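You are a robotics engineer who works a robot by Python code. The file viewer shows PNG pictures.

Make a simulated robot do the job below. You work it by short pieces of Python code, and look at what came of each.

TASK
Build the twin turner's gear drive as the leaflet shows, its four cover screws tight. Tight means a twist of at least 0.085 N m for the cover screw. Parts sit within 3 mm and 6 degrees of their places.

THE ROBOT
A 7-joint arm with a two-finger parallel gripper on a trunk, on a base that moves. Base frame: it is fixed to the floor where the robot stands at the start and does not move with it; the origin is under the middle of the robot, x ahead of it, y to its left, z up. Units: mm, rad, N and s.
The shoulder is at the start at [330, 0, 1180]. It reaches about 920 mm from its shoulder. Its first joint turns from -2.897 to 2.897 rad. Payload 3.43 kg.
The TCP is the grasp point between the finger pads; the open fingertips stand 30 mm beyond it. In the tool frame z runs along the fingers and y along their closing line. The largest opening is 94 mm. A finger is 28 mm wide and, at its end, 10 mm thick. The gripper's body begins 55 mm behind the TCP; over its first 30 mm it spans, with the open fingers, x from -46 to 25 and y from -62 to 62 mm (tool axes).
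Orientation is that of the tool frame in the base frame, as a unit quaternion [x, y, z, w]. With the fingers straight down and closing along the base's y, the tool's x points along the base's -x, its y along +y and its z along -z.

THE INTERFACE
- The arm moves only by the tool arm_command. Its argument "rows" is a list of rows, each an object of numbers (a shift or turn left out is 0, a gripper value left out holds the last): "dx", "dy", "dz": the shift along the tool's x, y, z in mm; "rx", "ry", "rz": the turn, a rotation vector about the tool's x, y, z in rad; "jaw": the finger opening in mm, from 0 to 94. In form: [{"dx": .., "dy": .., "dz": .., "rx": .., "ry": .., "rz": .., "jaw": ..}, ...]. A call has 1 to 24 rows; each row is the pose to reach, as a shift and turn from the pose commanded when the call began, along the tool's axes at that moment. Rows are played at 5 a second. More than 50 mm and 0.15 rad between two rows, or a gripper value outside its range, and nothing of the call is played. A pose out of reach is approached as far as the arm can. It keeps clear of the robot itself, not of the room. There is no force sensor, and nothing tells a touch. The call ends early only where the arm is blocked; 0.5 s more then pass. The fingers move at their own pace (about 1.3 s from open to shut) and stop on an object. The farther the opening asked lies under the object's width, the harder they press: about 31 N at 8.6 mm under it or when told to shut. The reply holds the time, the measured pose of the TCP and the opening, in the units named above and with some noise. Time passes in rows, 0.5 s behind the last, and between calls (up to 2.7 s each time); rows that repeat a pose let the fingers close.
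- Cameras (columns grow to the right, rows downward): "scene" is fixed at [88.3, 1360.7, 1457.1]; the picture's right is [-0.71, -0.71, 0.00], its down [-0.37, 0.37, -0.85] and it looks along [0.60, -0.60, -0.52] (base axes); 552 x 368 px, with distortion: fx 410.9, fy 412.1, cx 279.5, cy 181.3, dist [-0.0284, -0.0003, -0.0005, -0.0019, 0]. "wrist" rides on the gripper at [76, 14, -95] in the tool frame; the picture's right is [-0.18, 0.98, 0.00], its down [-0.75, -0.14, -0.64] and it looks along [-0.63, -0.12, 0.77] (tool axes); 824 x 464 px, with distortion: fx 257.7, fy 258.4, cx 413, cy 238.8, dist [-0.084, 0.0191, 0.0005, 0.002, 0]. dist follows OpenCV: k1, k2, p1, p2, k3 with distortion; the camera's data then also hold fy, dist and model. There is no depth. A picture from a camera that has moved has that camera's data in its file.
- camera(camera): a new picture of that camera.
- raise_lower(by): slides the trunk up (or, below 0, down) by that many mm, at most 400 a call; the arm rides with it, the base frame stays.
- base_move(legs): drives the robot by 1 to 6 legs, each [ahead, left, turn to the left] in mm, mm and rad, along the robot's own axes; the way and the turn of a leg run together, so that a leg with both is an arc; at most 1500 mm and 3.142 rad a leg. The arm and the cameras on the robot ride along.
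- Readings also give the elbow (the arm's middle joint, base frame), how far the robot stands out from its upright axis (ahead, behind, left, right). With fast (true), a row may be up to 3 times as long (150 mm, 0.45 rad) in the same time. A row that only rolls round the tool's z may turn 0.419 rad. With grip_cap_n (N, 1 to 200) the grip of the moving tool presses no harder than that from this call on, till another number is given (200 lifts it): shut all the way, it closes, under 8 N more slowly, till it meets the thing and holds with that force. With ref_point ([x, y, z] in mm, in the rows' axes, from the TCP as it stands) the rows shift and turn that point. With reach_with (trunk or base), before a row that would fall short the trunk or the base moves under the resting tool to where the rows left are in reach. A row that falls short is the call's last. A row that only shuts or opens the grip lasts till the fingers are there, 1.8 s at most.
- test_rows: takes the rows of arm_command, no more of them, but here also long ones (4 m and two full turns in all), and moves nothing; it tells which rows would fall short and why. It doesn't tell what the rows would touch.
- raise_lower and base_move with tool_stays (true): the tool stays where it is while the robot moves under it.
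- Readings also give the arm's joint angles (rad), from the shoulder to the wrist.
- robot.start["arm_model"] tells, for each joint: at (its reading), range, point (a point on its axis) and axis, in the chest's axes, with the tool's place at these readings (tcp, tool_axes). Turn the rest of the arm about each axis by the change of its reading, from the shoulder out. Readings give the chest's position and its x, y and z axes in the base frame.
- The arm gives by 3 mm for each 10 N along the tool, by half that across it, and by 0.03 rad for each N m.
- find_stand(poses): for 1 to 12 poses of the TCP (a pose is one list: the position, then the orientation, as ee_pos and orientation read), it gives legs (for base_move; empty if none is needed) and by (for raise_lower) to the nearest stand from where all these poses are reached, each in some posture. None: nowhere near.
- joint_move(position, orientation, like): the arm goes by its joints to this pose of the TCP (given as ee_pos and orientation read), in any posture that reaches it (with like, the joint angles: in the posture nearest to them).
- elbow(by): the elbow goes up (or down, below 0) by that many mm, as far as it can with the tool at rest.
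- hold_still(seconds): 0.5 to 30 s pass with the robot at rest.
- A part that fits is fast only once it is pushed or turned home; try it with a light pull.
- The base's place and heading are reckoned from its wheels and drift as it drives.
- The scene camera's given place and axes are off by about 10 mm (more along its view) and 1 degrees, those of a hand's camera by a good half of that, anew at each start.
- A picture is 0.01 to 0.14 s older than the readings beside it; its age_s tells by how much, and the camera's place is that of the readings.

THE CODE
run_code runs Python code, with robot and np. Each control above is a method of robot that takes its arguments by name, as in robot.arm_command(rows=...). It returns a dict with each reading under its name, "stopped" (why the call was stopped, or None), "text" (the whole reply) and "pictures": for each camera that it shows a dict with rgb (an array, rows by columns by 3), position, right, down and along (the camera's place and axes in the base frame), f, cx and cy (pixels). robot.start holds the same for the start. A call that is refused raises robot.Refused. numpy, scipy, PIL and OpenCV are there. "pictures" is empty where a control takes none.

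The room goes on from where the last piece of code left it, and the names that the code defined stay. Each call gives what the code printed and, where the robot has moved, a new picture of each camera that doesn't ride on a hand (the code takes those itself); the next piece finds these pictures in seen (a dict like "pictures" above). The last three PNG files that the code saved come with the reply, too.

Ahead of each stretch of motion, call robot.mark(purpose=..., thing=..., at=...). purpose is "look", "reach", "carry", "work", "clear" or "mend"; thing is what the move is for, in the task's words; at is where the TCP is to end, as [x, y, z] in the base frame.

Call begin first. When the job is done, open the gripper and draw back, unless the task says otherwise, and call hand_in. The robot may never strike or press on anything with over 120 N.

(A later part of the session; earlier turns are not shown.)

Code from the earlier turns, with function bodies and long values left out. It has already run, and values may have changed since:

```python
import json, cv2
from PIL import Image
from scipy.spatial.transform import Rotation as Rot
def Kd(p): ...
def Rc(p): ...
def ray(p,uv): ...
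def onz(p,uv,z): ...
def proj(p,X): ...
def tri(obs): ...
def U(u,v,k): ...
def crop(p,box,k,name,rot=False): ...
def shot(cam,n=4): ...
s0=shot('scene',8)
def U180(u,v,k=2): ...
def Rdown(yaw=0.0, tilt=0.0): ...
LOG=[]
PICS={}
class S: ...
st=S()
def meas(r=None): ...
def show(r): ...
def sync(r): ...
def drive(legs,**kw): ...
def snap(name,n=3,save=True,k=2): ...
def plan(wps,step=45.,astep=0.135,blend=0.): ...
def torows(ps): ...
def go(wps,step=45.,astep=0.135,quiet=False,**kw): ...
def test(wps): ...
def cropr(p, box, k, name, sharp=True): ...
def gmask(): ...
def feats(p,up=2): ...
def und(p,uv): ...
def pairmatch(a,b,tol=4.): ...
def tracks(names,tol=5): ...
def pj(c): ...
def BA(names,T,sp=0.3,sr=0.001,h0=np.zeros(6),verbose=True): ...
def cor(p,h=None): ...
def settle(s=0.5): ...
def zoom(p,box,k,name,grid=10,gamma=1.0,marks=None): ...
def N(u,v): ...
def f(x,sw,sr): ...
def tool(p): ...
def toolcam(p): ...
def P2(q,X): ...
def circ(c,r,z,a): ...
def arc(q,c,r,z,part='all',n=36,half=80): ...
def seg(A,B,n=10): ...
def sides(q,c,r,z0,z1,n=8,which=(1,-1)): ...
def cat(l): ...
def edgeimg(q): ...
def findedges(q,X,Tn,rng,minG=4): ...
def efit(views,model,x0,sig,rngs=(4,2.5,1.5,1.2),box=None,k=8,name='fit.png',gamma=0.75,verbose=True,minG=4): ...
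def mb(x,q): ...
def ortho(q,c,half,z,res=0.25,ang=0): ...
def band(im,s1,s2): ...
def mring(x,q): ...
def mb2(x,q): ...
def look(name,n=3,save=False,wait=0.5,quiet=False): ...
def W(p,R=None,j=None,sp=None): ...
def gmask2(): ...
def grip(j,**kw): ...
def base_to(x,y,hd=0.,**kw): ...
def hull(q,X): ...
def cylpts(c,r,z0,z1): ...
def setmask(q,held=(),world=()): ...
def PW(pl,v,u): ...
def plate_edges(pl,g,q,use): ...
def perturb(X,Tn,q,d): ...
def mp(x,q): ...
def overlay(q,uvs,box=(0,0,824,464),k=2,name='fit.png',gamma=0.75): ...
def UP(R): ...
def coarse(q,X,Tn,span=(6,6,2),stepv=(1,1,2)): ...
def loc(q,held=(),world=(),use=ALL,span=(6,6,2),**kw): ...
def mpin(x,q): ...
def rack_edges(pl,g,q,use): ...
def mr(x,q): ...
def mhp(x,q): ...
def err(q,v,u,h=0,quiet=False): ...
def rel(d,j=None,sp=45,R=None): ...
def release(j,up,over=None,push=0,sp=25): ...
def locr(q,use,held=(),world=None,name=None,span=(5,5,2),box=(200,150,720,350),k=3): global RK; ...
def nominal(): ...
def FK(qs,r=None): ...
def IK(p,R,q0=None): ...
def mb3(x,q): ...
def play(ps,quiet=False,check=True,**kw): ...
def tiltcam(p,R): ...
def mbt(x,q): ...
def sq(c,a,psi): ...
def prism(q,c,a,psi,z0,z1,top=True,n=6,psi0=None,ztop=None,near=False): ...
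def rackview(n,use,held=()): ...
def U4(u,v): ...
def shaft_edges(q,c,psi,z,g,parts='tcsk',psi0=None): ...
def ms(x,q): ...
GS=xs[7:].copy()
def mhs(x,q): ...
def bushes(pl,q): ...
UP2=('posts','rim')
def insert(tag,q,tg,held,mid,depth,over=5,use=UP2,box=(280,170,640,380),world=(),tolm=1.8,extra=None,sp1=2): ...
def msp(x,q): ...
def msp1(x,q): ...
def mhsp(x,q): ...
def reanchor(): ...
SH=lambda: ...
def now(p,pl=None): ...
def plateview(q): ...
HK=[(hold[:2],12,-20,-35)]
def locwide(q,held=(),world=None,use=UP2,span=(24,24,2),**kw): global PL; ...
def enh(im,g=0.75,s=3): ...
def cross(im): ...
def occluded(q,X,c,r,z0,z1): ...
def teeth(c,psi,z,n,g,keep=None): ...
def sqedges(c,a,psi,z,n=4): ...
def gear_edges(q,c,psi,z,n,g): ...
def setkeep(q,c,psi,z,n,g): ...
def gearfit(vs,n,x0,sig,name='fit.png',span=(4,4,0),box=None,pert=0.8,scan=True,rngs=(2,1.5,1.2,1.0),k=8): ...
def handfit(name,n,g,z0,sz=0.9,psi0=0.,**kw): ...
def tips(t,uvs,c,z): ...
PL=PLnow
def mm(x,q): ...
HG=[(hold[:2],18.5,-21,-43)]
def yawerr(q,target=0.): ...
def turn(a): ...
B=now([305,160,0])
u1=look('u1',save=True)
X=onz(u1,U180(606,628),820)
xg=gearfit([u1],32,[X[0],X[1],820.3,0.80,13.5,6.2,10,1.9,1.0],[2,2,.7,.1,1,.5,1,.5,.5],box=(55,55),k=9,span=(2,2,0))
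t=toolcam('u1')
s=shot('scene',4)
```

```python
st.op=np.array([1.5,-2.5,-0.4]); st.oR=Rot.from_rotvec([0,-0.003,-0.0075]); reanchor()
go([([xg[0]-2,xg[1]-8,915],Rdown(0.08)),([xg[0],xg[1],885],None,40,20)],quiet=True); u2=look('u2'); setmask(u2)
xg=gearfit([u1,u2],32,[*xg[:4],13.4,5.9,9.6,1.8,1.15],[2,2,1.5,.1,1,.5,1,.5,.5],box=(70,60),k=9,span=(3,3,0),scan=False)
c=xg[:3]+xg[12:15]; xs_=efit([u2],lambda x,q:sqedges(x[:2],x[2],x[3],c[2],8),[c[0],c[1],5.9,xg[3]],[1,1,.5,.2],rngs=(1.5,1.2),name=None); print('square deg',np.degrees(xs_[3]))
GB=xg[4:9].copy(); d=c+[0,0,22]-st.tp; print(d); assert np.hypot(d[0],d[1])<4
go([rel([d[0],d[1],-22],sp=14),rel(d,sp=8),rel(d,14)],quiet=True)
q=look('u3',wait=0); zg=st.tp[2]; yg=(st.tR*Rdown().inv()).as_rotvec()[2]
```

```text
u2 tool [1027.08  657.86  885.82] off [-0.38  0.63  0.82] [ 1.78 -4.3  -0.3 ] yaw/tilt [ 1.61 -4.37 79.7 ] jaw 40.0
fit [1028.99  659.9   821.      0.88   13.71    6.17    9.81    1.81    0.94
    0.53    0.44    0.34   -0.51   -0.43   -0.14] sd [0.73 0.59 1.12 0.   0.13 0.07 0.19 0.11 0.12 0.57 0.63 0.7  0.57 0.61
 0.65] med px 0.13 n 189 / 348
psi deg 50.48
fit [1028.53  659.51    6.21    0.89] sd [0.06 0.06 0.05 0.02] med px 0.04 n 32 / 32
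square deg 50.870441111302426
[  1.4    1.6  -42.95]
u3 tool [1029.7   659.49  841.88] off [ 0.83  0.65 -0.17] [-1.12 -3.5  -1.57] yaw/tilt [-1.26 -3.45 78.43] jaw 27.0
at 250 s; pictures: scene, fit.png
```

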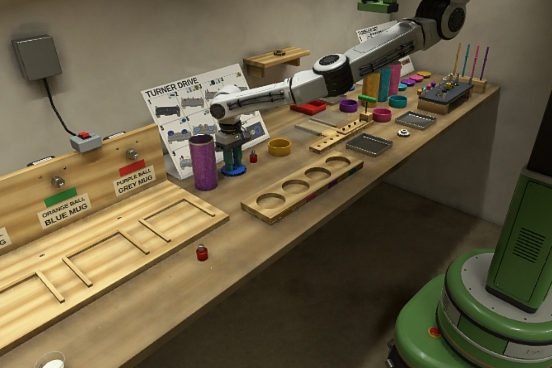

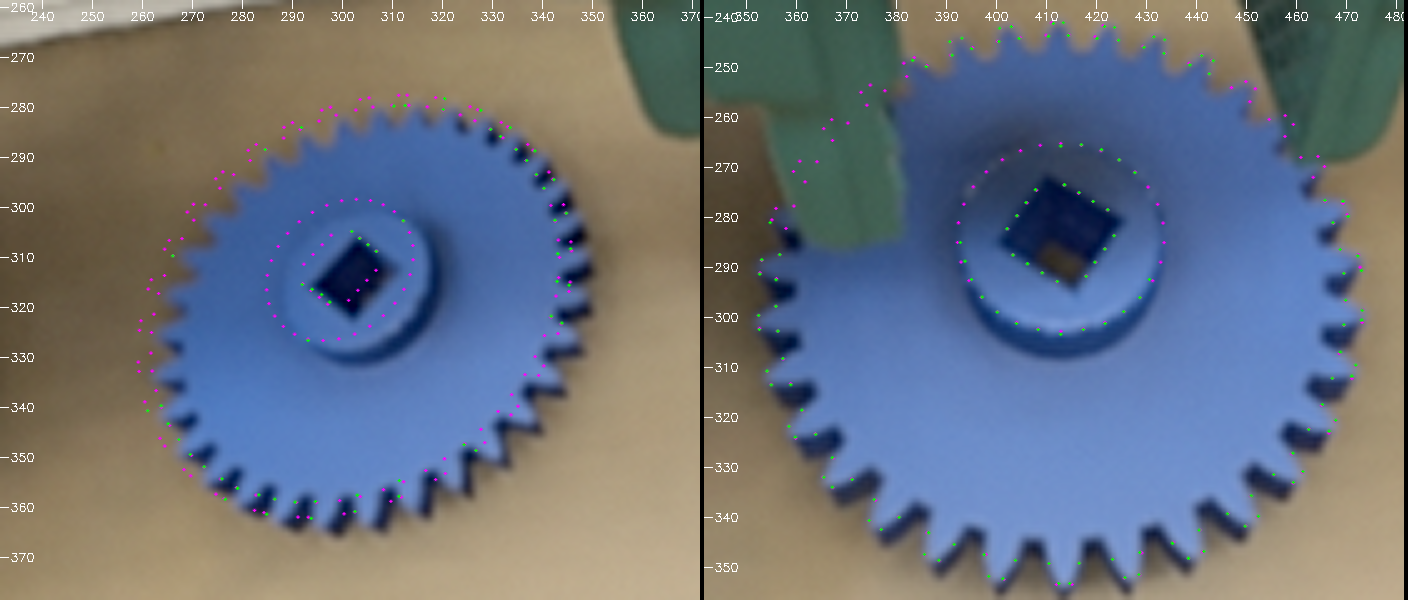

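```python
robot.mark(purpose='carry',thing='blue gear',at=[840,-346,915])
go([rel([0,-3,40],sp=20),([1000,560,985],None),([920,300,1000],Rdown(-0.15))],quiet=True); q=look('u4',wait=0)
xh=handfit('u4',32,GB,-21.2,psi0=xg[3]-yg,box=(85,70),k=7,scan=False); 
q3=cor('u3'); xh3=handfit('u3',32,GB,-21.2,psi0=xg[3]-yg,name=None,scan=False)
```

```text
u4 tool [ 921.11  299.76 1000.63] off [ 1.11 -0.24  0.63] [-2.48  1.84  1.37] yaw/tilt [  -2.62    1.65 -148.63] jaw 27.0
fit [  0.74  -0.04 -22.69   0.8   13.72   6.24   9.79   1.79   0.8 ] sd [0.23 0.07 0.35 0.   0.03 0.08 0.09 0.06 0.06] med px 0.15 n 88 / 174
psi deg 45.96
Traceback (most recent call last):
  File "code98", line 5, in <module>
    q3=cor('u3'); xh3=handfit('u3',32,GB,-21.2,psi0=xg[3]-yg,name=None,scan=False)
                      ~~~~~~~^^^^^^^^^^^^^^^^^^^^^^^^^^^^^^^^^^^^^^^^^^^^^^^^^^^^^
TypeError: handfit() got multiple values for argument 'name'
at 253 s; pictures: scene, fit.png
```

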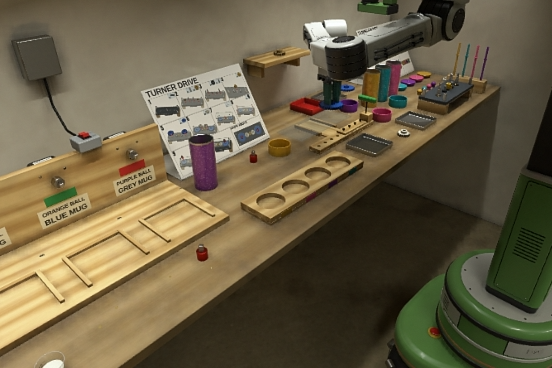

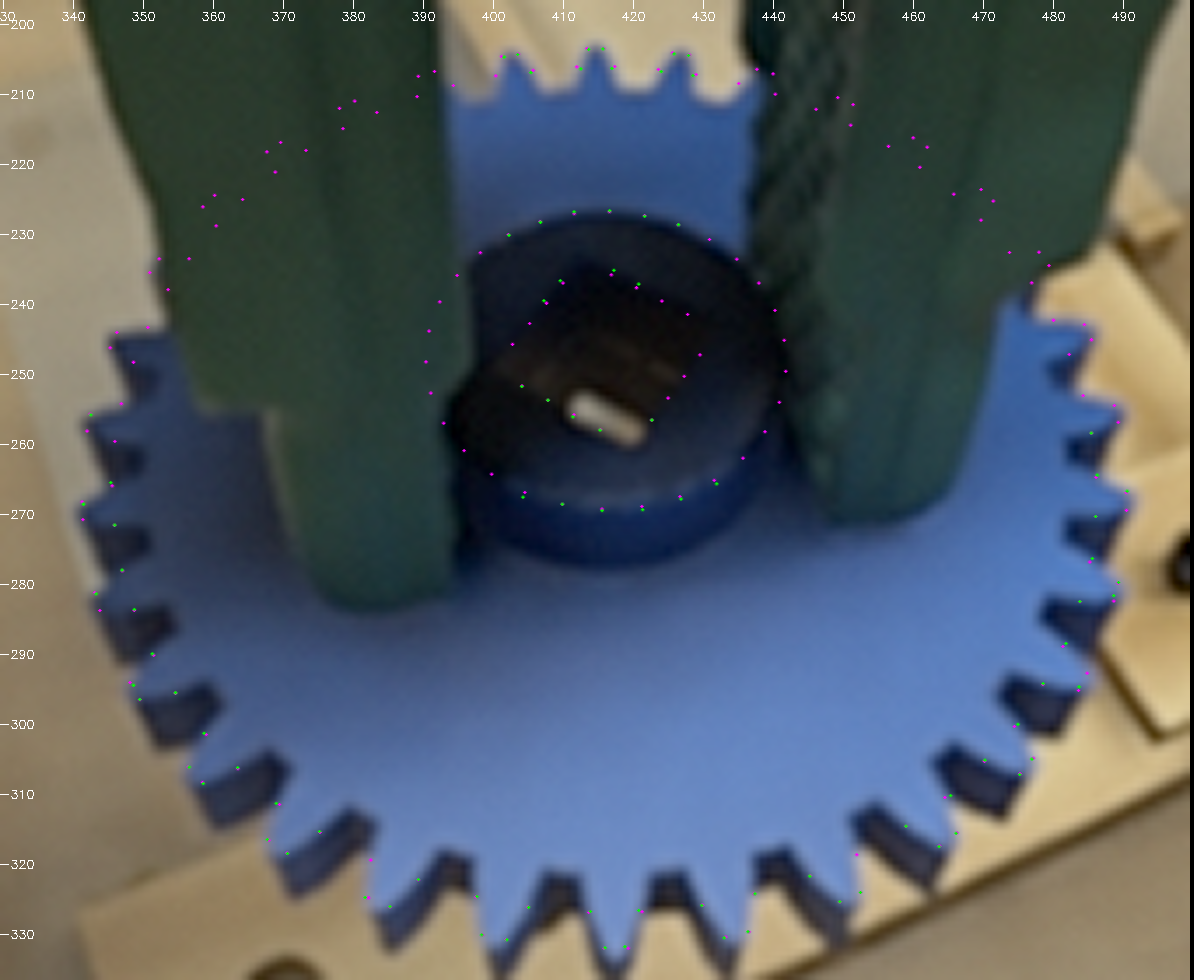

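```python
PLnow=PL.copy(); pv4=[]
for n in('k12','n10','k14b','n9'):
    PL=PLnow.copy(); qq=cor(n); loc(qq,use=UP2); p=plateview(qq); setmask(p,HK if n[0]=='k' else HG if n=='n9' else []); pv4.append(p)
PL=PLnow
Image.fromarray(np.vstack([np.hstack([enh(ortho(p,(0,u),14,z,0.1),0.8,6) for p in pv4[:3] for z in(56.5,30)]) for u in(100,-100)])).save('a.png')
def shaft_more(q,c,psi,z,g):
    C=sq(c,g[5],psi); C0=sq(c,6,0); o=[shaft_edges(q,c,psi,z,g,'tcs',psi0=0)]
    for k in range(4):
        m=(C0[k]+C0[(k+1)%4])/2
        if (m-c)@(q['position'][:2]-m)>150: A,B=C[k],C[(k+1)%4]; o.append(seg([*(A+.15*(B-A)),z+6],[*(A+.85*(B-A)),z+6],8))
    return cat(o)
for u in(100,-100):
    x=efit(pv4,lambda x,q:shaft_more(q,x[:2],x[2],x[3],GS),[0,u,0,4],[.5,.5,.1,1],rngs=(2,1.5,1.2),name=None); print('deg',np.degrees(x[2]))
```

```text
plate [ 847.41 -445.48  861.43] yaw 0.0794 tilt [-1.15  1.04] n 153 / 202 med 0.20
plate [ 847.68 -445.58  860.72] yaw 0.0782 tilt [-1.11  1.44] n 171 / 202 med 0.17
plate [ 847.76 -446.85  861.86] yaw 0.0804 tilt [-2.7   1.17] n 147 / 202 med 0.20
plate [ 847.4  -444.94  860.49] yaw 0.0797 tilt [-3.01  0.56] n 144 / 202 med 0.20
fit [  0.28 101.15   0.01   4.03] sd [0.09 0.06 0.01 0.12] med px 0.18 n 182 / 224
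deg 0.36743989098650587
fit [ -0.26 -99.75   0.03   4.41] sd [0.08 0.16 0.01 0.13] med px 0.15 n 178 / 224
deg 1.8759562146289461
at 253 s; pictures: a.png
```

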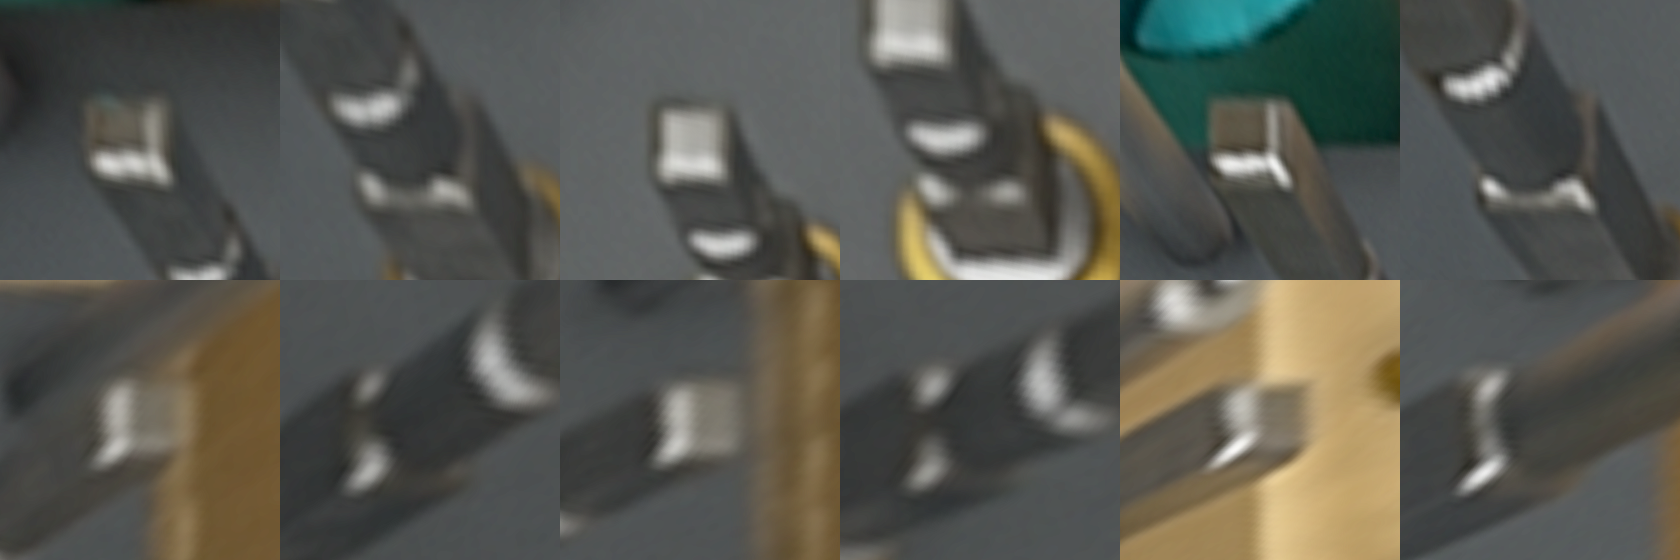

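```python
hold=np.array([0.6,-0.1,-42.5]); hpsi=xh[3]; HG=[(hold[:2],43.5,-30,-43),(hold[:2],15,-21,-32)]
st.op=np.zeros(3); st.oR=Rot.identity(); Rp=Rdown(PL[3]-hpsi)
tgt=np.r_[PW(PL,0,100.8),PL[2]+57+25]-UP(Rp).apply(hold)
go([([920,100,1005],Rdown(-0.35)),([890,-150,1005],Rp),(tgt+[0,30,10],None),(tgt,None,None,20)],quiet=True)
q=look('u5'); at=locwide(q,HG,span=(12,12,2),name='fit.png',box=(100,60,824,464),k=2); e=err(q,0.2,100.8,57); ye=yawerr(q)
```

```text
u5 tool [ 841.76 -342.92  984.43] off [ 2.77  1.11 -0.56] [-0.1   3.78  0.89] yaw/tilt [  -1.46    3.58 -721.41] jaw 27.0
plate [ 850.88 -443.5   861.01] yaw 0.0790 tilt [-4.35  2.82] n 124 / 202 med 0.17
plate [ 850.86 -443.46  860.97] yaw 0.0790 tilt [-4.56  2.69] n 122 / 202 med 0.17
part-target [-0.7   0.28 23.79]
yaw error deg 0.10
at 258 s; pictures: scene, fit.png
```

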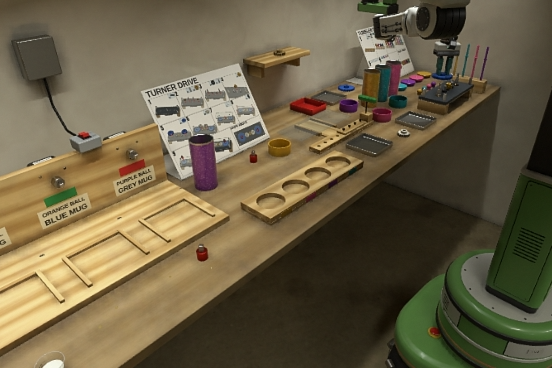

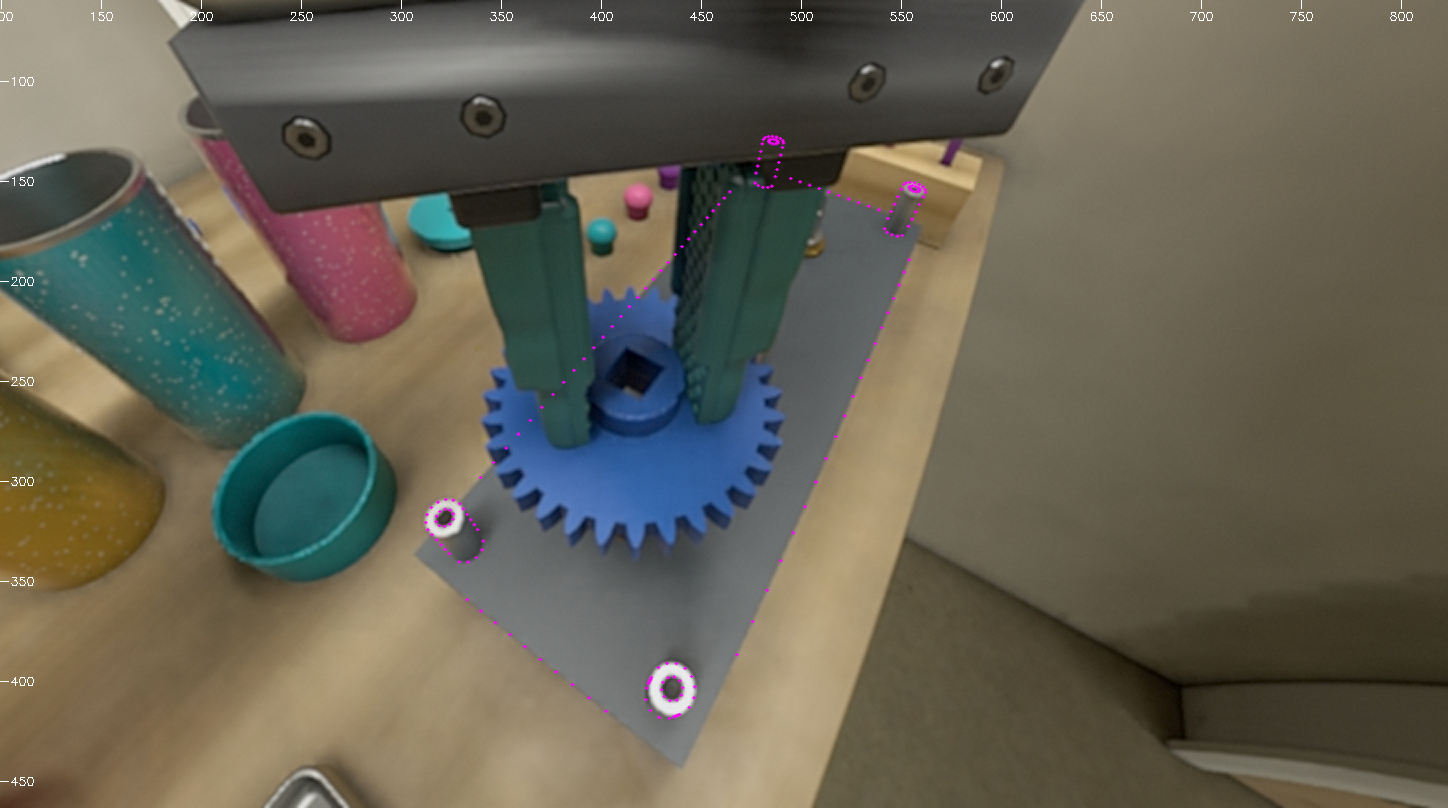

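```python
robot.mark(purpose='work',thing='blue gear',at=[843,-343,914])
go([rel(-e+[0,0,4],sp=10),rel(-e+[0,0,-9],sp=4)],quiet=True)
q=look('u6'); at=loc(q,HG,SH(),use=UP2,span=(2,2,2)); e=err(q,0.1,100.6,30); ye=yawerr(q)
assert e[2]<20.5
go([rel(-e+[0,0,3],sp=4),rel(-e+[0,0,-6],sp=2)],quiet=True)
q=look('u7'); at=loc(q,HG,SH(),use=UP2,span=(2,2,2),name='fit.png',box=(280,170,580,370),k=5); e=err(q,0.1,100.6,30); ye=yawerr(q)
```

```text
u6 tool [ 842.27 -340.98  952.68] off [2.58 3.33 0.48] [2.37 3.62 0.83] yaw/tilt [   0.96    4.32 -721.47] jaw 27.0
plate [ 850.31 -442.37  862.39] yaw 0.0791 tilt [-1.76  3.93] n 106 / 202 med 0.20
part-target [ 0.64  0.99 17.86]
yaw error deg 0.09
u7 tool [ 841.8  -345.65  928.51] off [ 2.75 -0.35  0.17] [0.47 3.43 1.05] yaw/tilt [  -0.79    3.45 -721.25] jaw 27.0
plate [ 850.28 -445.7   861.59] yaw 0.0795 tilt [-1.89  3.16] n 95 / 202 med 0.20
part-target [ 0.05 -0.46 -5.55]
yaw error deg 0.08
at 263 s; pictures: scene, fit.png
```

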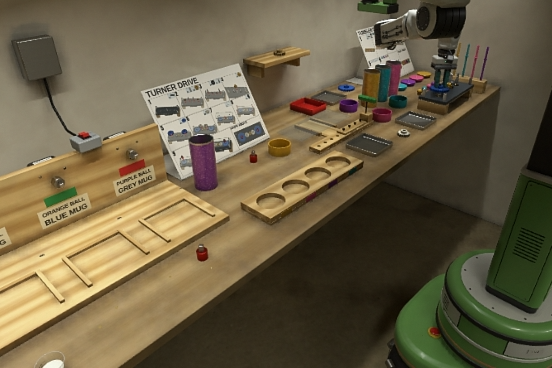

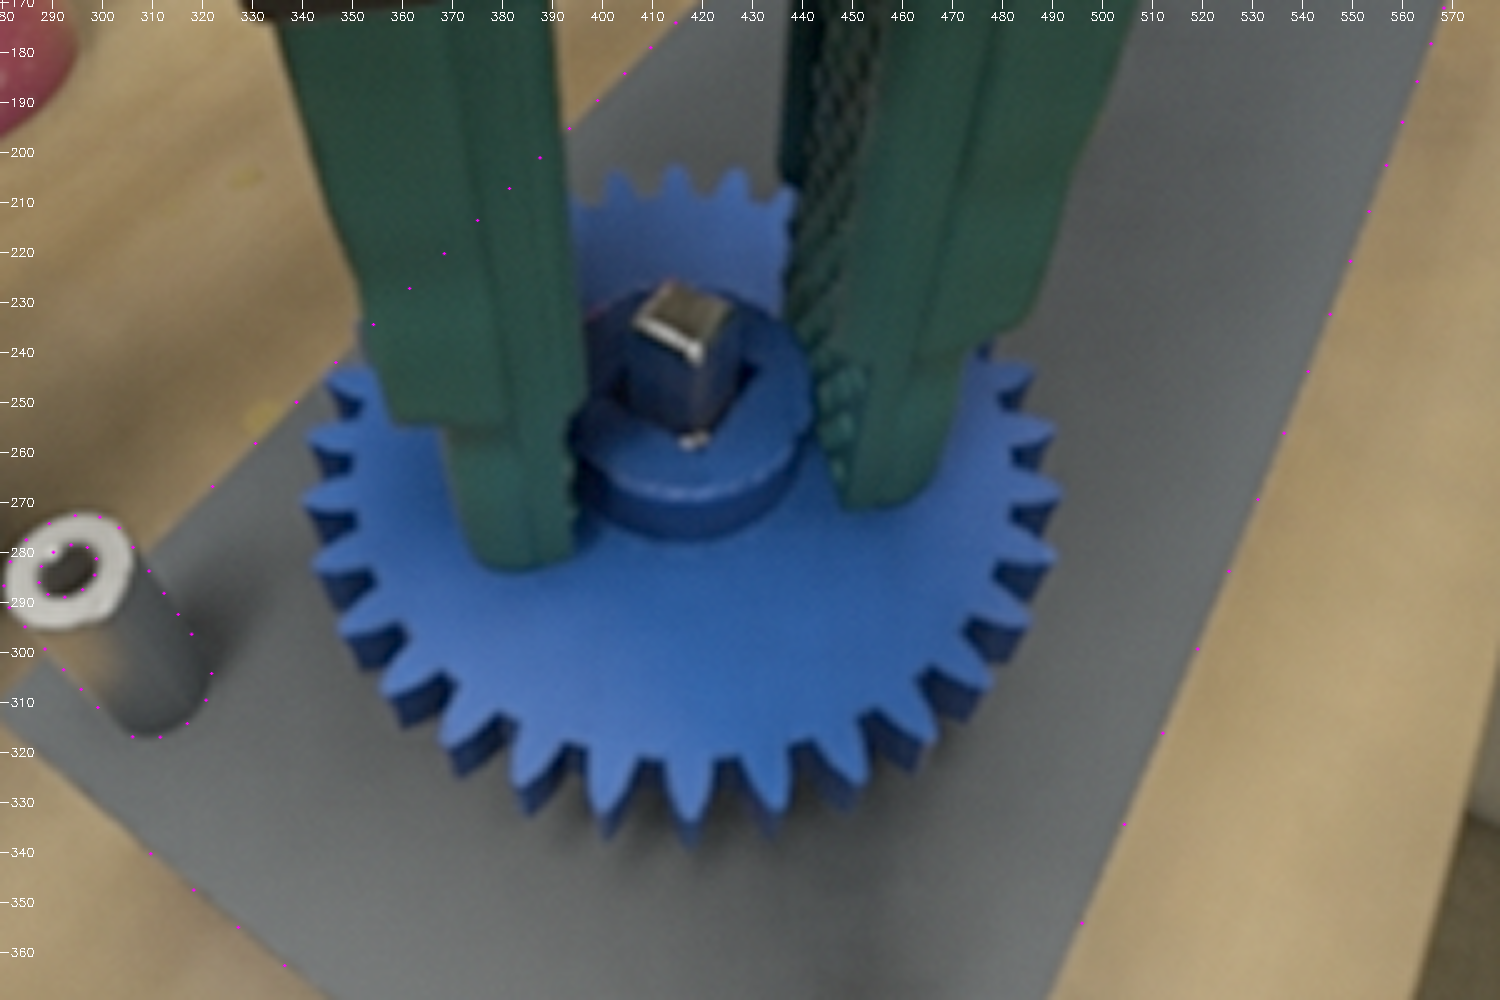

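```python
go([rel([0,0,-24-e[2]],sp=3.5)],quiet=True)
q=look('u8'); at=loc(q,HG,SH(),use=UP2,span=(2,2,2)); e=err(q,0,100,10); ye=yawerr(q)
b1=cor('b1'); b2=cor('b2')
X2,_=tri([(b1,U180(1205,425)),(b2,U180(1487,409))]); print(X2,_,onz(b1,U180(1205,425),820.3))
Image.fromarray(np.hstack([cross(enh(ortho(cor(n),(1284,-326),50,820.3,0.22))) for n in('b1','b2','r2')])).save('a.png')
print('wall',[onz(b1,U180(*uv),800.5) for uv in[(600,485),(1050,415),(1200,398)]],'leaflet2 foot',onz(b1,U180(1229,394),800.5),onz(b1,U180(1299,382),800.5),onz(cor('b8'),U180(672,506),800.5),'top',tri([(b1,U180(1372,111)),(cor('b7'),U180(1118,240))]))
b7=cor('b7'); print('tubes',[tri([(b7,U180(*a)),(cor('b8'),U180(*b))]) for a,b in[((1030,443),(243,406)),((1191,416),(398,382)),((1335,394),(547,364))]])
```

```text
u8 tool [ 842.35 -345.25  913.75] off [3.3  0.05 3.85] [-0.1   3.36  0.08] yaw/tilt [  -1.31    3.17 -722.22] jaw 27.0
plate [ 850.39 -445.25  861.78] yaw 0.0780 tilt [-1.83  2.34] n 88 / 202 med 0.19
part-target [ 0.3   0.06 -0.55]
yaw error deg 0.11
[1281.42 -325.37  821.44] [0.3, 0.3] [1282.67 -326.99  820.3 ]
wall [array([1342.84,  228.74,  800.5 ]), array([1369.79, -221.69,  800.5 ]), array([1366.74, -400.87,  800.5 ])] leaflet2 foot [1367.66 -439.71  800.5 ] [1375.36 -544.24  800.5 ] [1181.32 -438.92  800.5 ] top (array([1333.69, -447.05, 1060.74]), [5.9, 5.9])
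tubes [(array([1059.97, -210.48,  957.78]), [1.3, 1.3]), (array([1068.21, -306.38,  958.34]), [0.5, 0.5]), (array([1071.16, -403.66,  957.81]), [1.3, 1.3])]
at 264 s; pictures: scene, a.png
```

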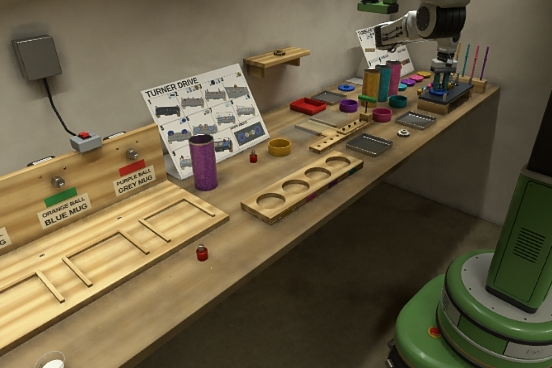

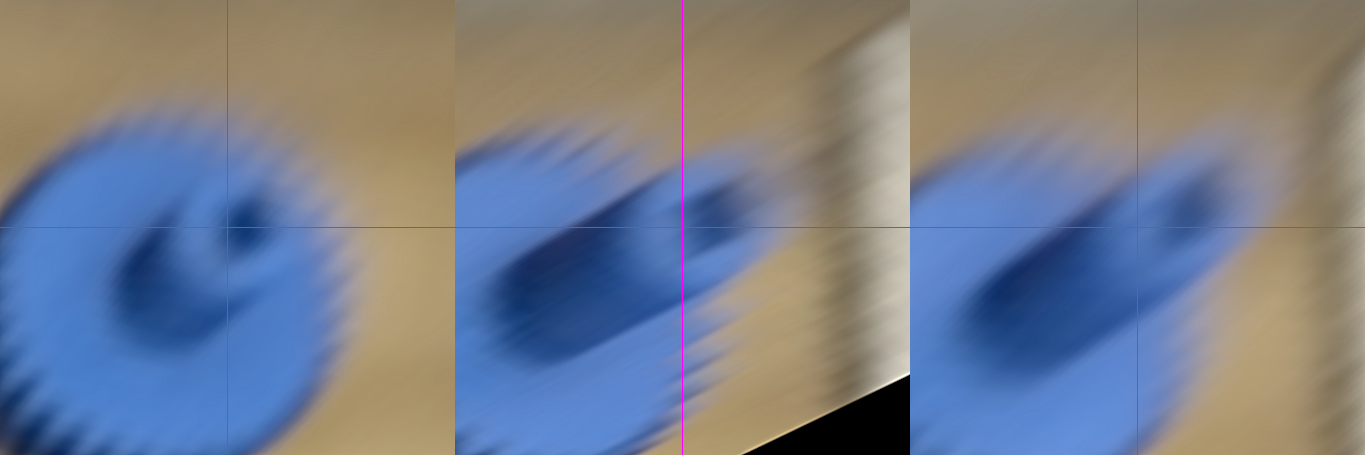

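```python
pu=PICS['u1']; r_=pu['r']
import re
def reading(txt,key): return json.loads(re.search(re.escape(key)+r': (\[.*\])',txt).group(1))
rr={'chest position':None}
for tx in LOG[::-1]:
    if 'joint angles' in tx and reading(tx,'joint angles')==pu['q']: rr={k:reading(tx,k) for k in('chest position','chest axes')}; break
else:
    cand=[tx for tx in LOG if 'joint angles' in tx]; tx=min(cand,key=lambda t:np.abs(np.array(reading(t,'joint angles'))-pu['q']).sum()); rr={k:reading(tx,k) for k in('chest position','chest axes')}
P,Ax,tp,tR=FK(pu['q'],rr)
def zc(X): return ((proj(s0,X)-[215,35]+.5)*12).round()
print('tips',zc(tp+tR.apply([0,25,30])),zc(tp+tR.apply([0,-25,30])),'seen (475,1120),(615,1060)')
print('J6 axis',Ax[5])
for s_ in(-120,-100,-80,0,40,60): print(s_,zc(P[5]+s_*Ax[5]),zc(P[5]+s_*Ax[5]+[0,0,40]))
print('side wall',[onz(cor('p1'),U180(*uv),800.5) for uv in[(1205,265),(1330,380)]],[onz(cor('b0'),U180(*uv),800.5) for uv in[(1300,308),(1500,465),(1640,560)]])
print('white2',tri([(cor('b0'),U180(1467,491)),(cor('p1'),U180(1324,404))]),onz(cor('b0'),U180(1467,491),820.3))
print('straws',[tri([(cor('p1'),U180(*a)),(cor('b8'),U180(*b))]) for a,b in[((1356,450),(1190,541)),((1423,511),(1280,595)),((1513,586),(1419,673)),((1541,300),(1220,318))]])
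print('block',tri([(cor('b0'),U180(1456,535)),(cor('p1'),U180(1293,430))]),tri([(cor('b0'),U180(1533,523)),(cor('p1'),U180(1348,417))]))
```

```text
tips [ 410. 1052.] [541. 995.] seen (475,1120),(615,1060)
J6 axis [ 0.14 -0.99  0.  ]
-120 [102. 221.] [89. 37.]
-100 [163. 203.] [151.  21.]
-80 [222. 185.] [212.   5.]
0 [448. 118.] [442. -54.]
40 [553.  87.] [549. -82.]
60 [603.  72.] [600. -95.]
side wall [array([1194.2, -885.9,  800.5]), array([1009.8, -873.8,  800.5])] [array([1199.46, -891.01,  800.5 ]), array([1000.22, -896.51,  800.5 ]), array([ 923.82, -897.26,  800.5 ])]
white2 (array([ 977.18, -822.98,  813.62]), [1.0, 1.0]) [ 974.72 -813.22  820.3 ]
straws [(array([ 905.16, -729.58,  861.61]), [0.2, 0.2]), (array([ 861.53, -732.74,  860.04]), [0.2, 0.2]), (array([ 816.88, -734.63,  860.4 ]), [0.0, 0.0]), (array([ 907.34, -731.39,  962.13]), [0.3, 0.3])]
block (array([ 936.63, -724.13,  848.76]), [2.0, 2.0]) (array([ 934.84, -763.05,  855.18]), [1.8, 1.8])
at 264 s; pictures: none, as the robot has not moved
```

```python
robot.mark(purpose='clear',thing='blue gear',at=[842,-345,990])
go(release(38,70,4),quiet=True)
X=now([1282,-326,820.3]); B=now([330,-385,0]); print(X,B)
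robot.mark(purpose='reach',thing='blue gear',at=[X[0],X[1],842])
go([([880,-250,1005],None)],quiet=True); q=look('u9',wait=0,quiet=True); loc(q,use=UP2)
sh=np.array(st.r['chest position'])
go([([960,-50,1025],Rdown(-0.3),40),([sh[0]+470,sh[1]+60,1030],Rdown(0.08))],quiet=True)
st.op=np.array([2,0,-0.5]); st.oR=Rot.from_rotvec([0,0.002,0]); reanchor()
base_to(B[0],B[1])
q=look('w1',save=True)
qg=IK([X[0],X[1],842],Rdown(0.08)); P,Ax,_,_=FK(qg); print(qg,P[5],Ax[5],P[3],'ends',P[5]-100*Ax[5],P[5]+55*Ax[5],'wall',now([1372,-300]))
```

```text
[1304.8  -279.63  820.3 ] [ 355.31 -370.48    0.  ]
plate [ 850.58 -443.79  860.54] yaw 0.0799 tilt [-3.52  4.24] n 130 / 202 med 0.17
t 274.1 tcp [1164.4 -308.  1030.8] err [2.87 2.28 1.96] rerr(mrad) [ 6.29 -3.64 -0.77] jaw 39.6 stop None
  q [-0.979, 1.389, 1.466, 1.672, -1.396, -1.693, -0.747] elbow [921.6, -84.5, 1201.3] base [361.8, -374.5, 0.011] trunk [-461.0, 149.0]
w1 tool [1164.17 -308.92 1030.93] off [2.63 1.36 2.09] [ 1.71 -2.44  0.66] yaw/tilt [ 1.48 -0.6  85.47] jaw 39.6
[-0.6   1.2   1.51  0.74 -1.27 -1.34 -0.23] [1304.65 -279.64 1047.04] [-0.15 -0.99 -0.  ] [ 994.9  -203.29 1133.11] ends [1319.75 -180.79 1047.05] [1296.34 -334.01 1047.04] wall [1393.7  -248.18]
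at 275 s; pictures: scene, w1.png
```

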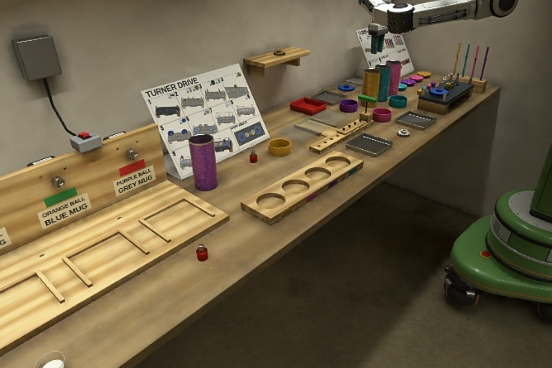

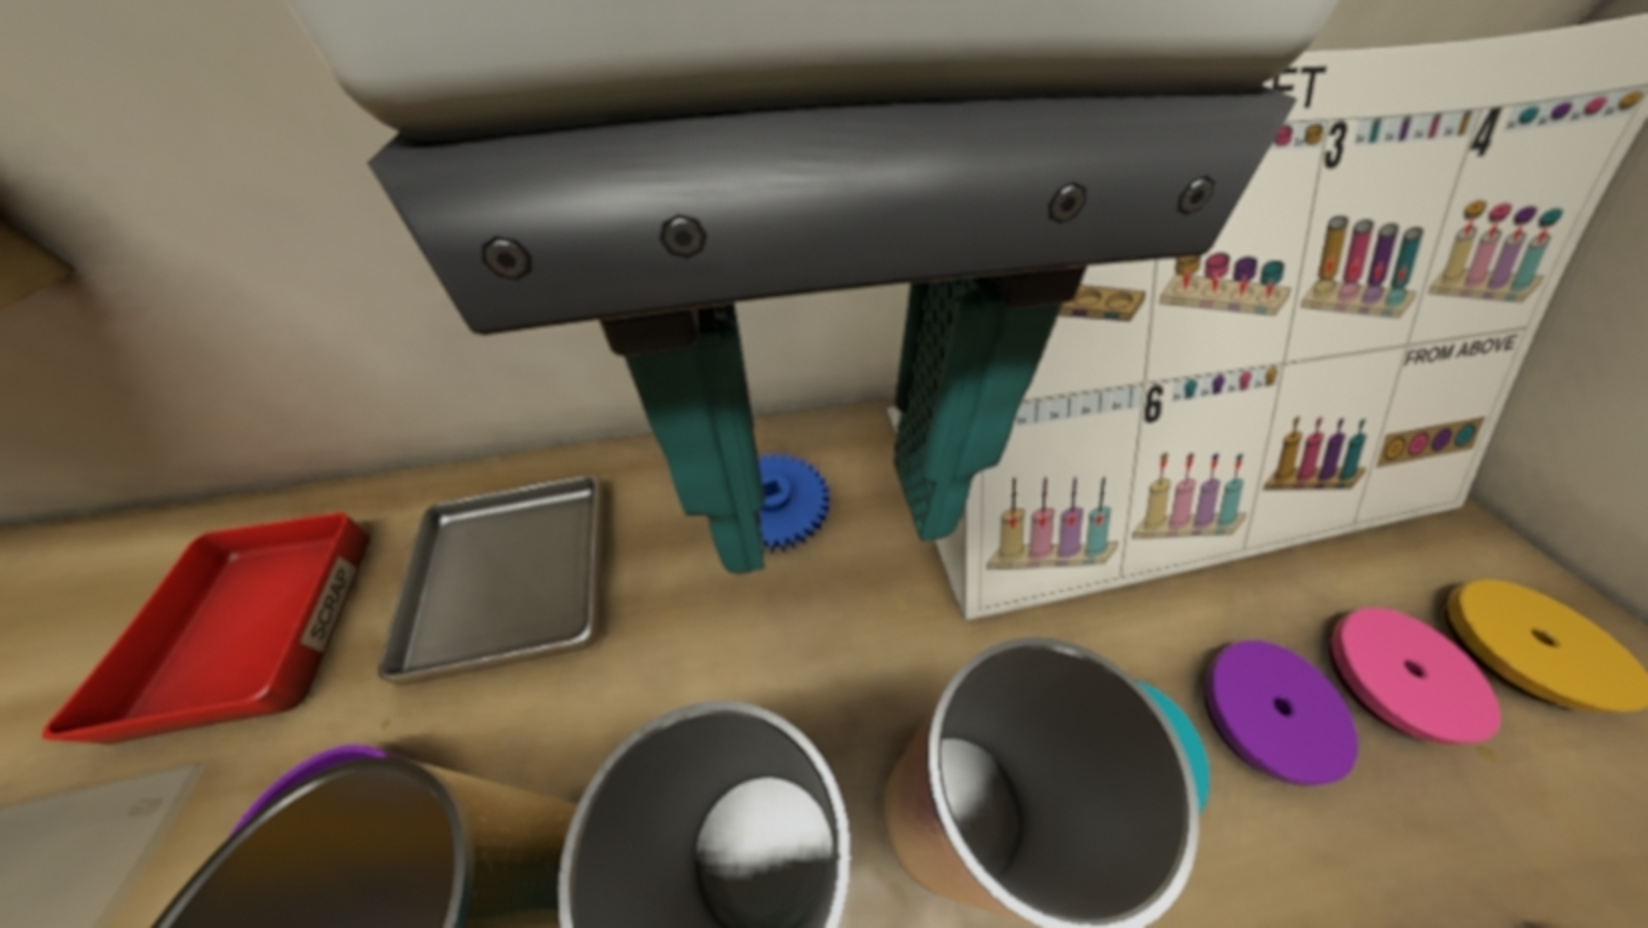

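```python
w1=q; X=onz(w1,U180(771,488),820.5); print(X,'wall',onz(w1,U180(820,408),800.5),onz(w1,U180(500,462),800.5),'leaflet',onz(w1,U180(968,617),800.5))
setmask(w1); sc=[]
for p in np.radians(np.arange(-45,45,3)):
    Xs,Tn=sqedges(X,6.0,p,820.5,6); e,nn,w=findedges(w1,Xs,Tn,1.5); r=((P2(w1,Xs)-e)*nn).sum(1); sc.append((w*np.exp(-r**2/.5)).sum())
p0=np.radians(np.arange(-45,45,3))[np.argmax(sc)]; print('psi about',np.degrees(p0))
Image.fromarray(cross(enh(ortho(w1,X,45,820.5,0.2)))).save('a.png')
st.op=np.array([2.5,1.5,1.5]); st.oR=Rot.from_rotvec([0.002,-0.002,0]); reanchor()
yw=float(np.clip(p0,-0.35,0.5))
go([([X[0]-35,X[1]-5,965],Rdown(yw)),([X[0]-4,X[1],888],None,40,30)],quiet=True); w2=look('w2',save=True)
```

```text
[1304.57 -282.98  820.5 ] wall [1399.84 -327.67  800.5 ] [1367.31  -60.71  800.5 ] leaflet [1203.38 -404.1   800.5 ]
psi about 14.999999999999998
w2 tool [1301.42 -281.9   889.89] off [0.85 1.09 1.89] [ 2.73 -2.21  3.85] yaw/tilt [  2.43  -2.56 265.65] jaw 39.6
at 277 s; pictures: scene, a.png, w2.png
```

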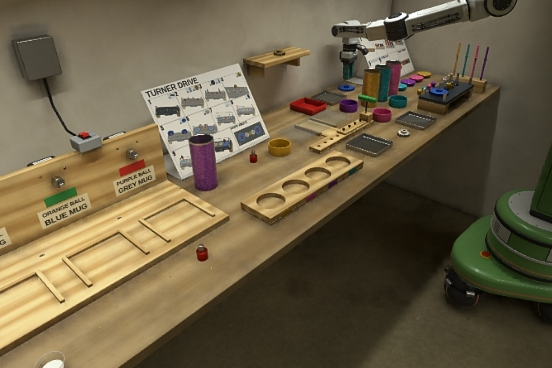

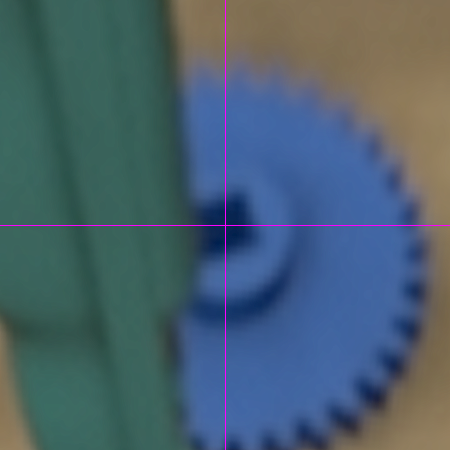

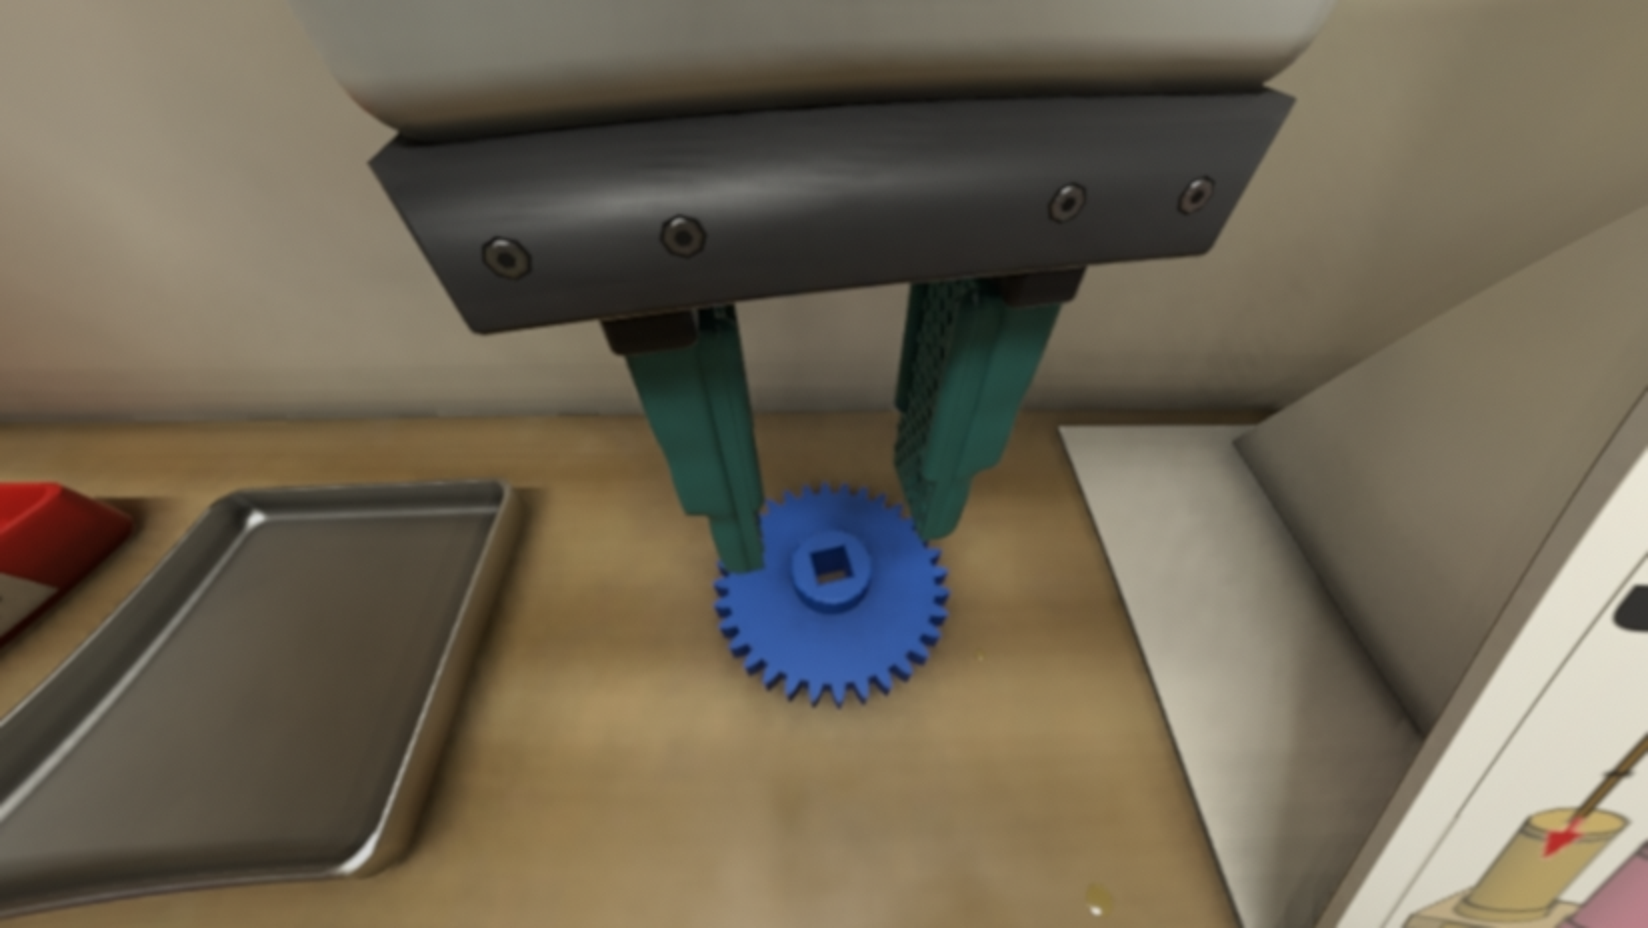

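```python
setmask(w2); X=onz(w2,U180(831,563),821.5)
xs_=efit([w2],lambda x,q:sqedges(x[:2],x[2],x[3],821.5,8),[X[0],X[1],6.2,0.3],[1,1,.5,.3],rngs=(2,1.5,1.2),name=None); print('square deg',np.degrees(xs_[3]))
xg=gearfit([w2],32,[xs_[0],xs_[1],821.5,xs_[3],*GB],[2,2,1.5,.1,.05,.1,.1,.1,.1],box=(70,60),k=7,span=(2,2,0),name='a.png')
assert abs(xg[3]-xs_[3])<0.05
d=xg[:3]+[0,0,22]-st.tp; print(d); assert np.hypot(d[0],d[1])<8 and -50<d[2]<-40
go([rel([d[0],d[1],-22],sp=14),rel(d,sp=8),rel(d,14)],quiet=True)
q=look('w3',wait=0); yg=(st.tR*Rdown().inv()).as_rotvec()[2]
robot.mark(purpose='carry',thing='blue gear',at=[859,-545,915])
go([rel([-3,0,40],sp=20),([1265,-280,990],None),([1200,-285,1035],Rdown(0.15))],quiet=True); q=look('w4',wait=0)
xh=handfit('w4',32,GB,-22.3,psi0=xg[3]-yg,box=(85,70),k=6,scan=False)
```

```text
fit [1305.08 -281.51    6.16    0.32] sd [0.07 0.07 0.05 0.02] med px 0.09 n 32 / 32
square deg 18.510109723304748
fit [1305.53 -281.52  820.7     0.33   13.69    6.17    9.7     1.84    1.  ] sd [0.29 0.04 0.6  0.   0.04 0.06 0.09 0.06 0.06] med px 0.13 n 137 / 174
psi deg 18.77
[  4.11   0.38 -47.19]
w3 tool [1303.18 -282.06  841.03] off [-1.5   0.54  0.22] [ 1.67 -2.79  3.01] yaw/tilt [  1.3   -2.99 264.81] jaw 27.0
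w4 tool [1198.65 -282.86 1035.51] off [-1.35  2.14  0.51] [0.51 1.1  4.89] yaw/tilt [  0.59   1.06 154.89] jaw 27.0
fit [  0.78  -0.01 -21.9    0.06  13.73   6.26   9.82   1.8    0.88] sd [0.26 0.07 0.41 0.   0.03 0.06 0.08 0.06 0.06] med px 0.14 n 95 / 174
psi deg 3.71
at 282 s; pictures: scene, a.png, fit.png
```

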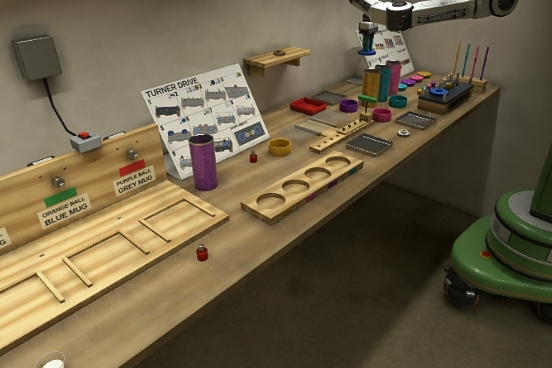

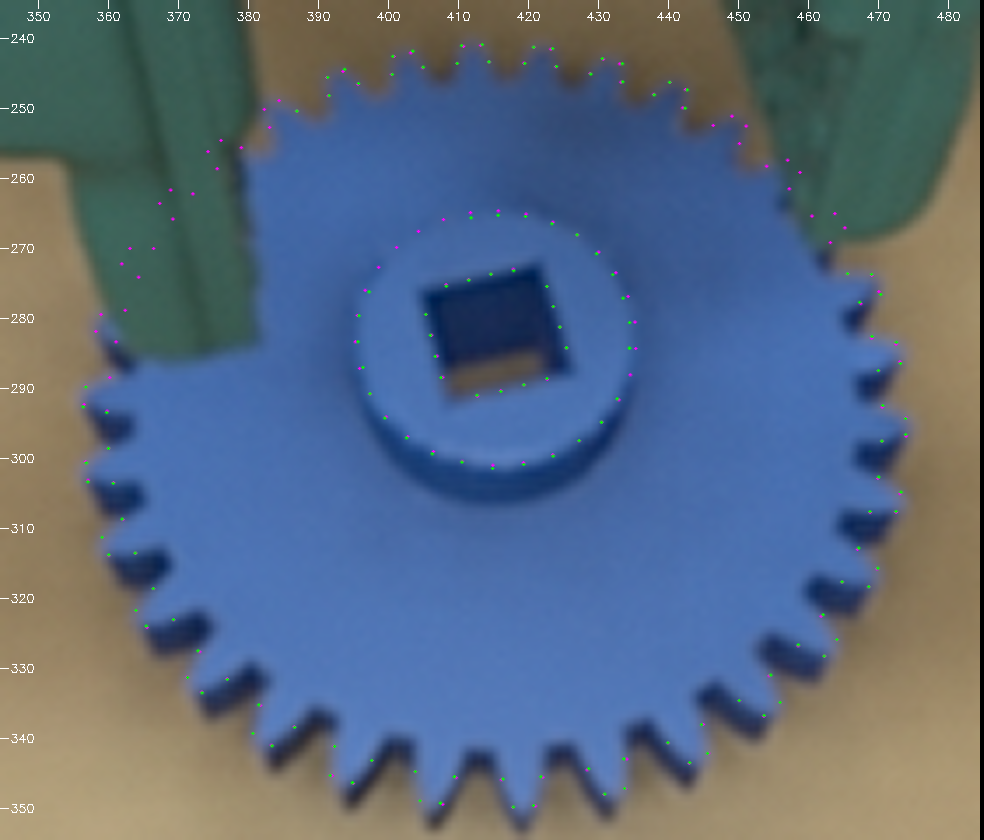

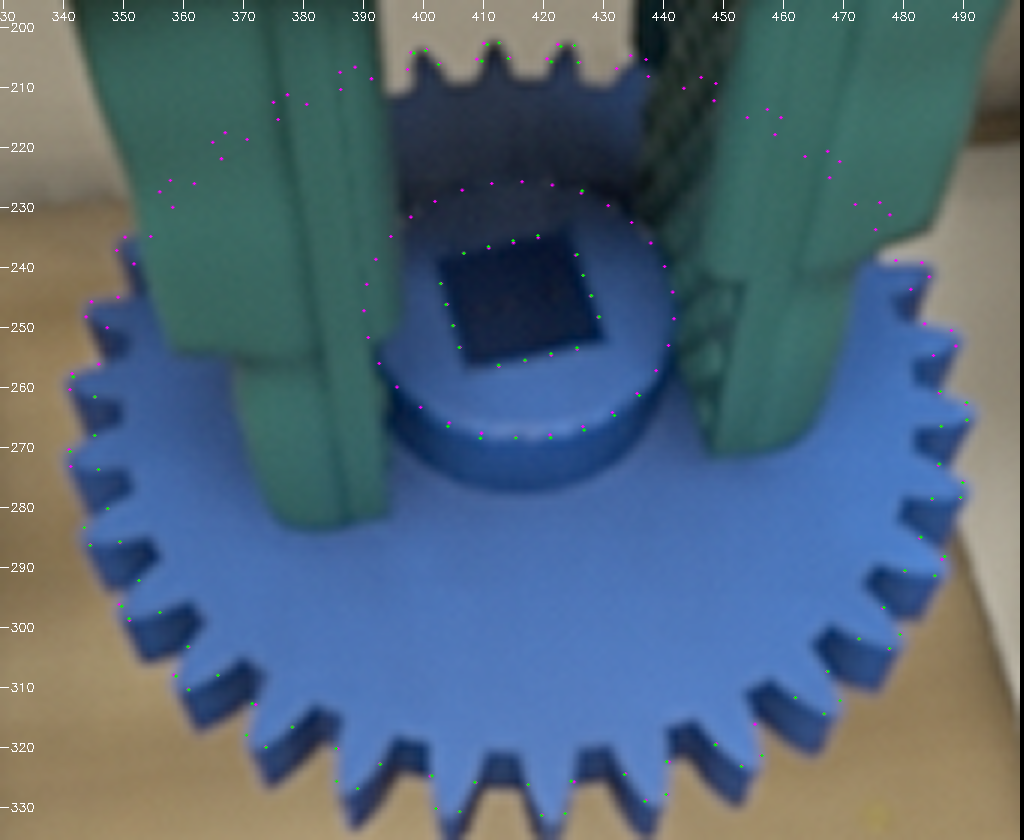

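```python
hold=np.array([0.8,-0.08,-42.1]); hpsi=xh[3]; HG=[(hold[:2],43.5,-30,-43),(hold[:2],15,-21,-32)]
Rp=Rdown(PL[3]+np.radians(1.5)-hpsi); tgt=np.r_[PW(PL,0,-100),PL[2]+57+25]-UP(Rp).apply(hold); print(tgt,st.r['chest position'])
path=[([1020,-400,1035],Rp),([900,-520,1005],None),(tgt,None,None,20)]
test(path); test(path+[(tgt+[-12,12,0],None)]); test(path+[(tgt+[-8,8,-75],None)])
```

```text
[ 857.75 -543.43  984.64] [691.3, -370.9, 1267.4]
every row is in reach
every row is in reach
every row is in reach
at 282 s; pictures: scene
```

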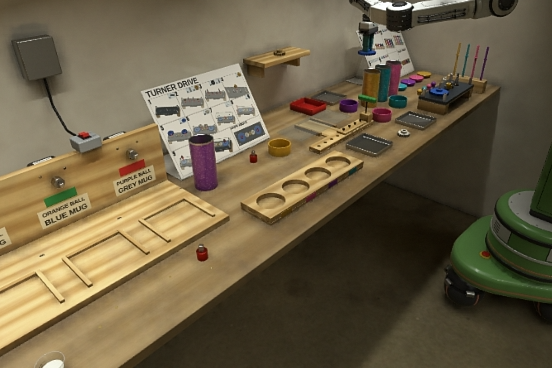

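```python
go(path)
q=look('w5'); at=locwide(q,HG,span=(15,15,2),name='fit.png',box=(0,120,824,464),k=2); e=err(q,-0.2,-99.8,57); ye=yawerr(q,np.radians(1.5))
```

```text
t 284.7 tcp [ 859.5 -541.9  984.4] err [ 1.75  1.53 -0.24] rerr(mrad) [ 2.08 -3.96  0.73] jaw 27.0 stop None
  q [-0.398, 1.283, 1.707, 2.45, -1.281, -1.71, -2.082] elbow [1033.1, -264.8, 1156.1] base [361.7, -374.0, 0.011] trunk [-461.0, 149.0]
w5 tool [ 856.44 -542.85  983.55] off [-1.31  0.58 -1.09] [ 0.57 -4.58 -0.64] yaw/tilt [ 0.47 -4.6  40.62] jaw 27.0
plate [ 850.42 -446.37  861.03] yaw 0.0830 tilt [-5.59  1.2 ] n 91 / 202 med 0.17
plate [ 850.4  -446.38  861.01] yaw 0.0831 tilt [-5.55  1.05] n 90 / 202 med 0.17
part-target [-0.88  3.84 23.43]
yaw error deg -0.22
at 285 s; pictures: scene, fit.png
```

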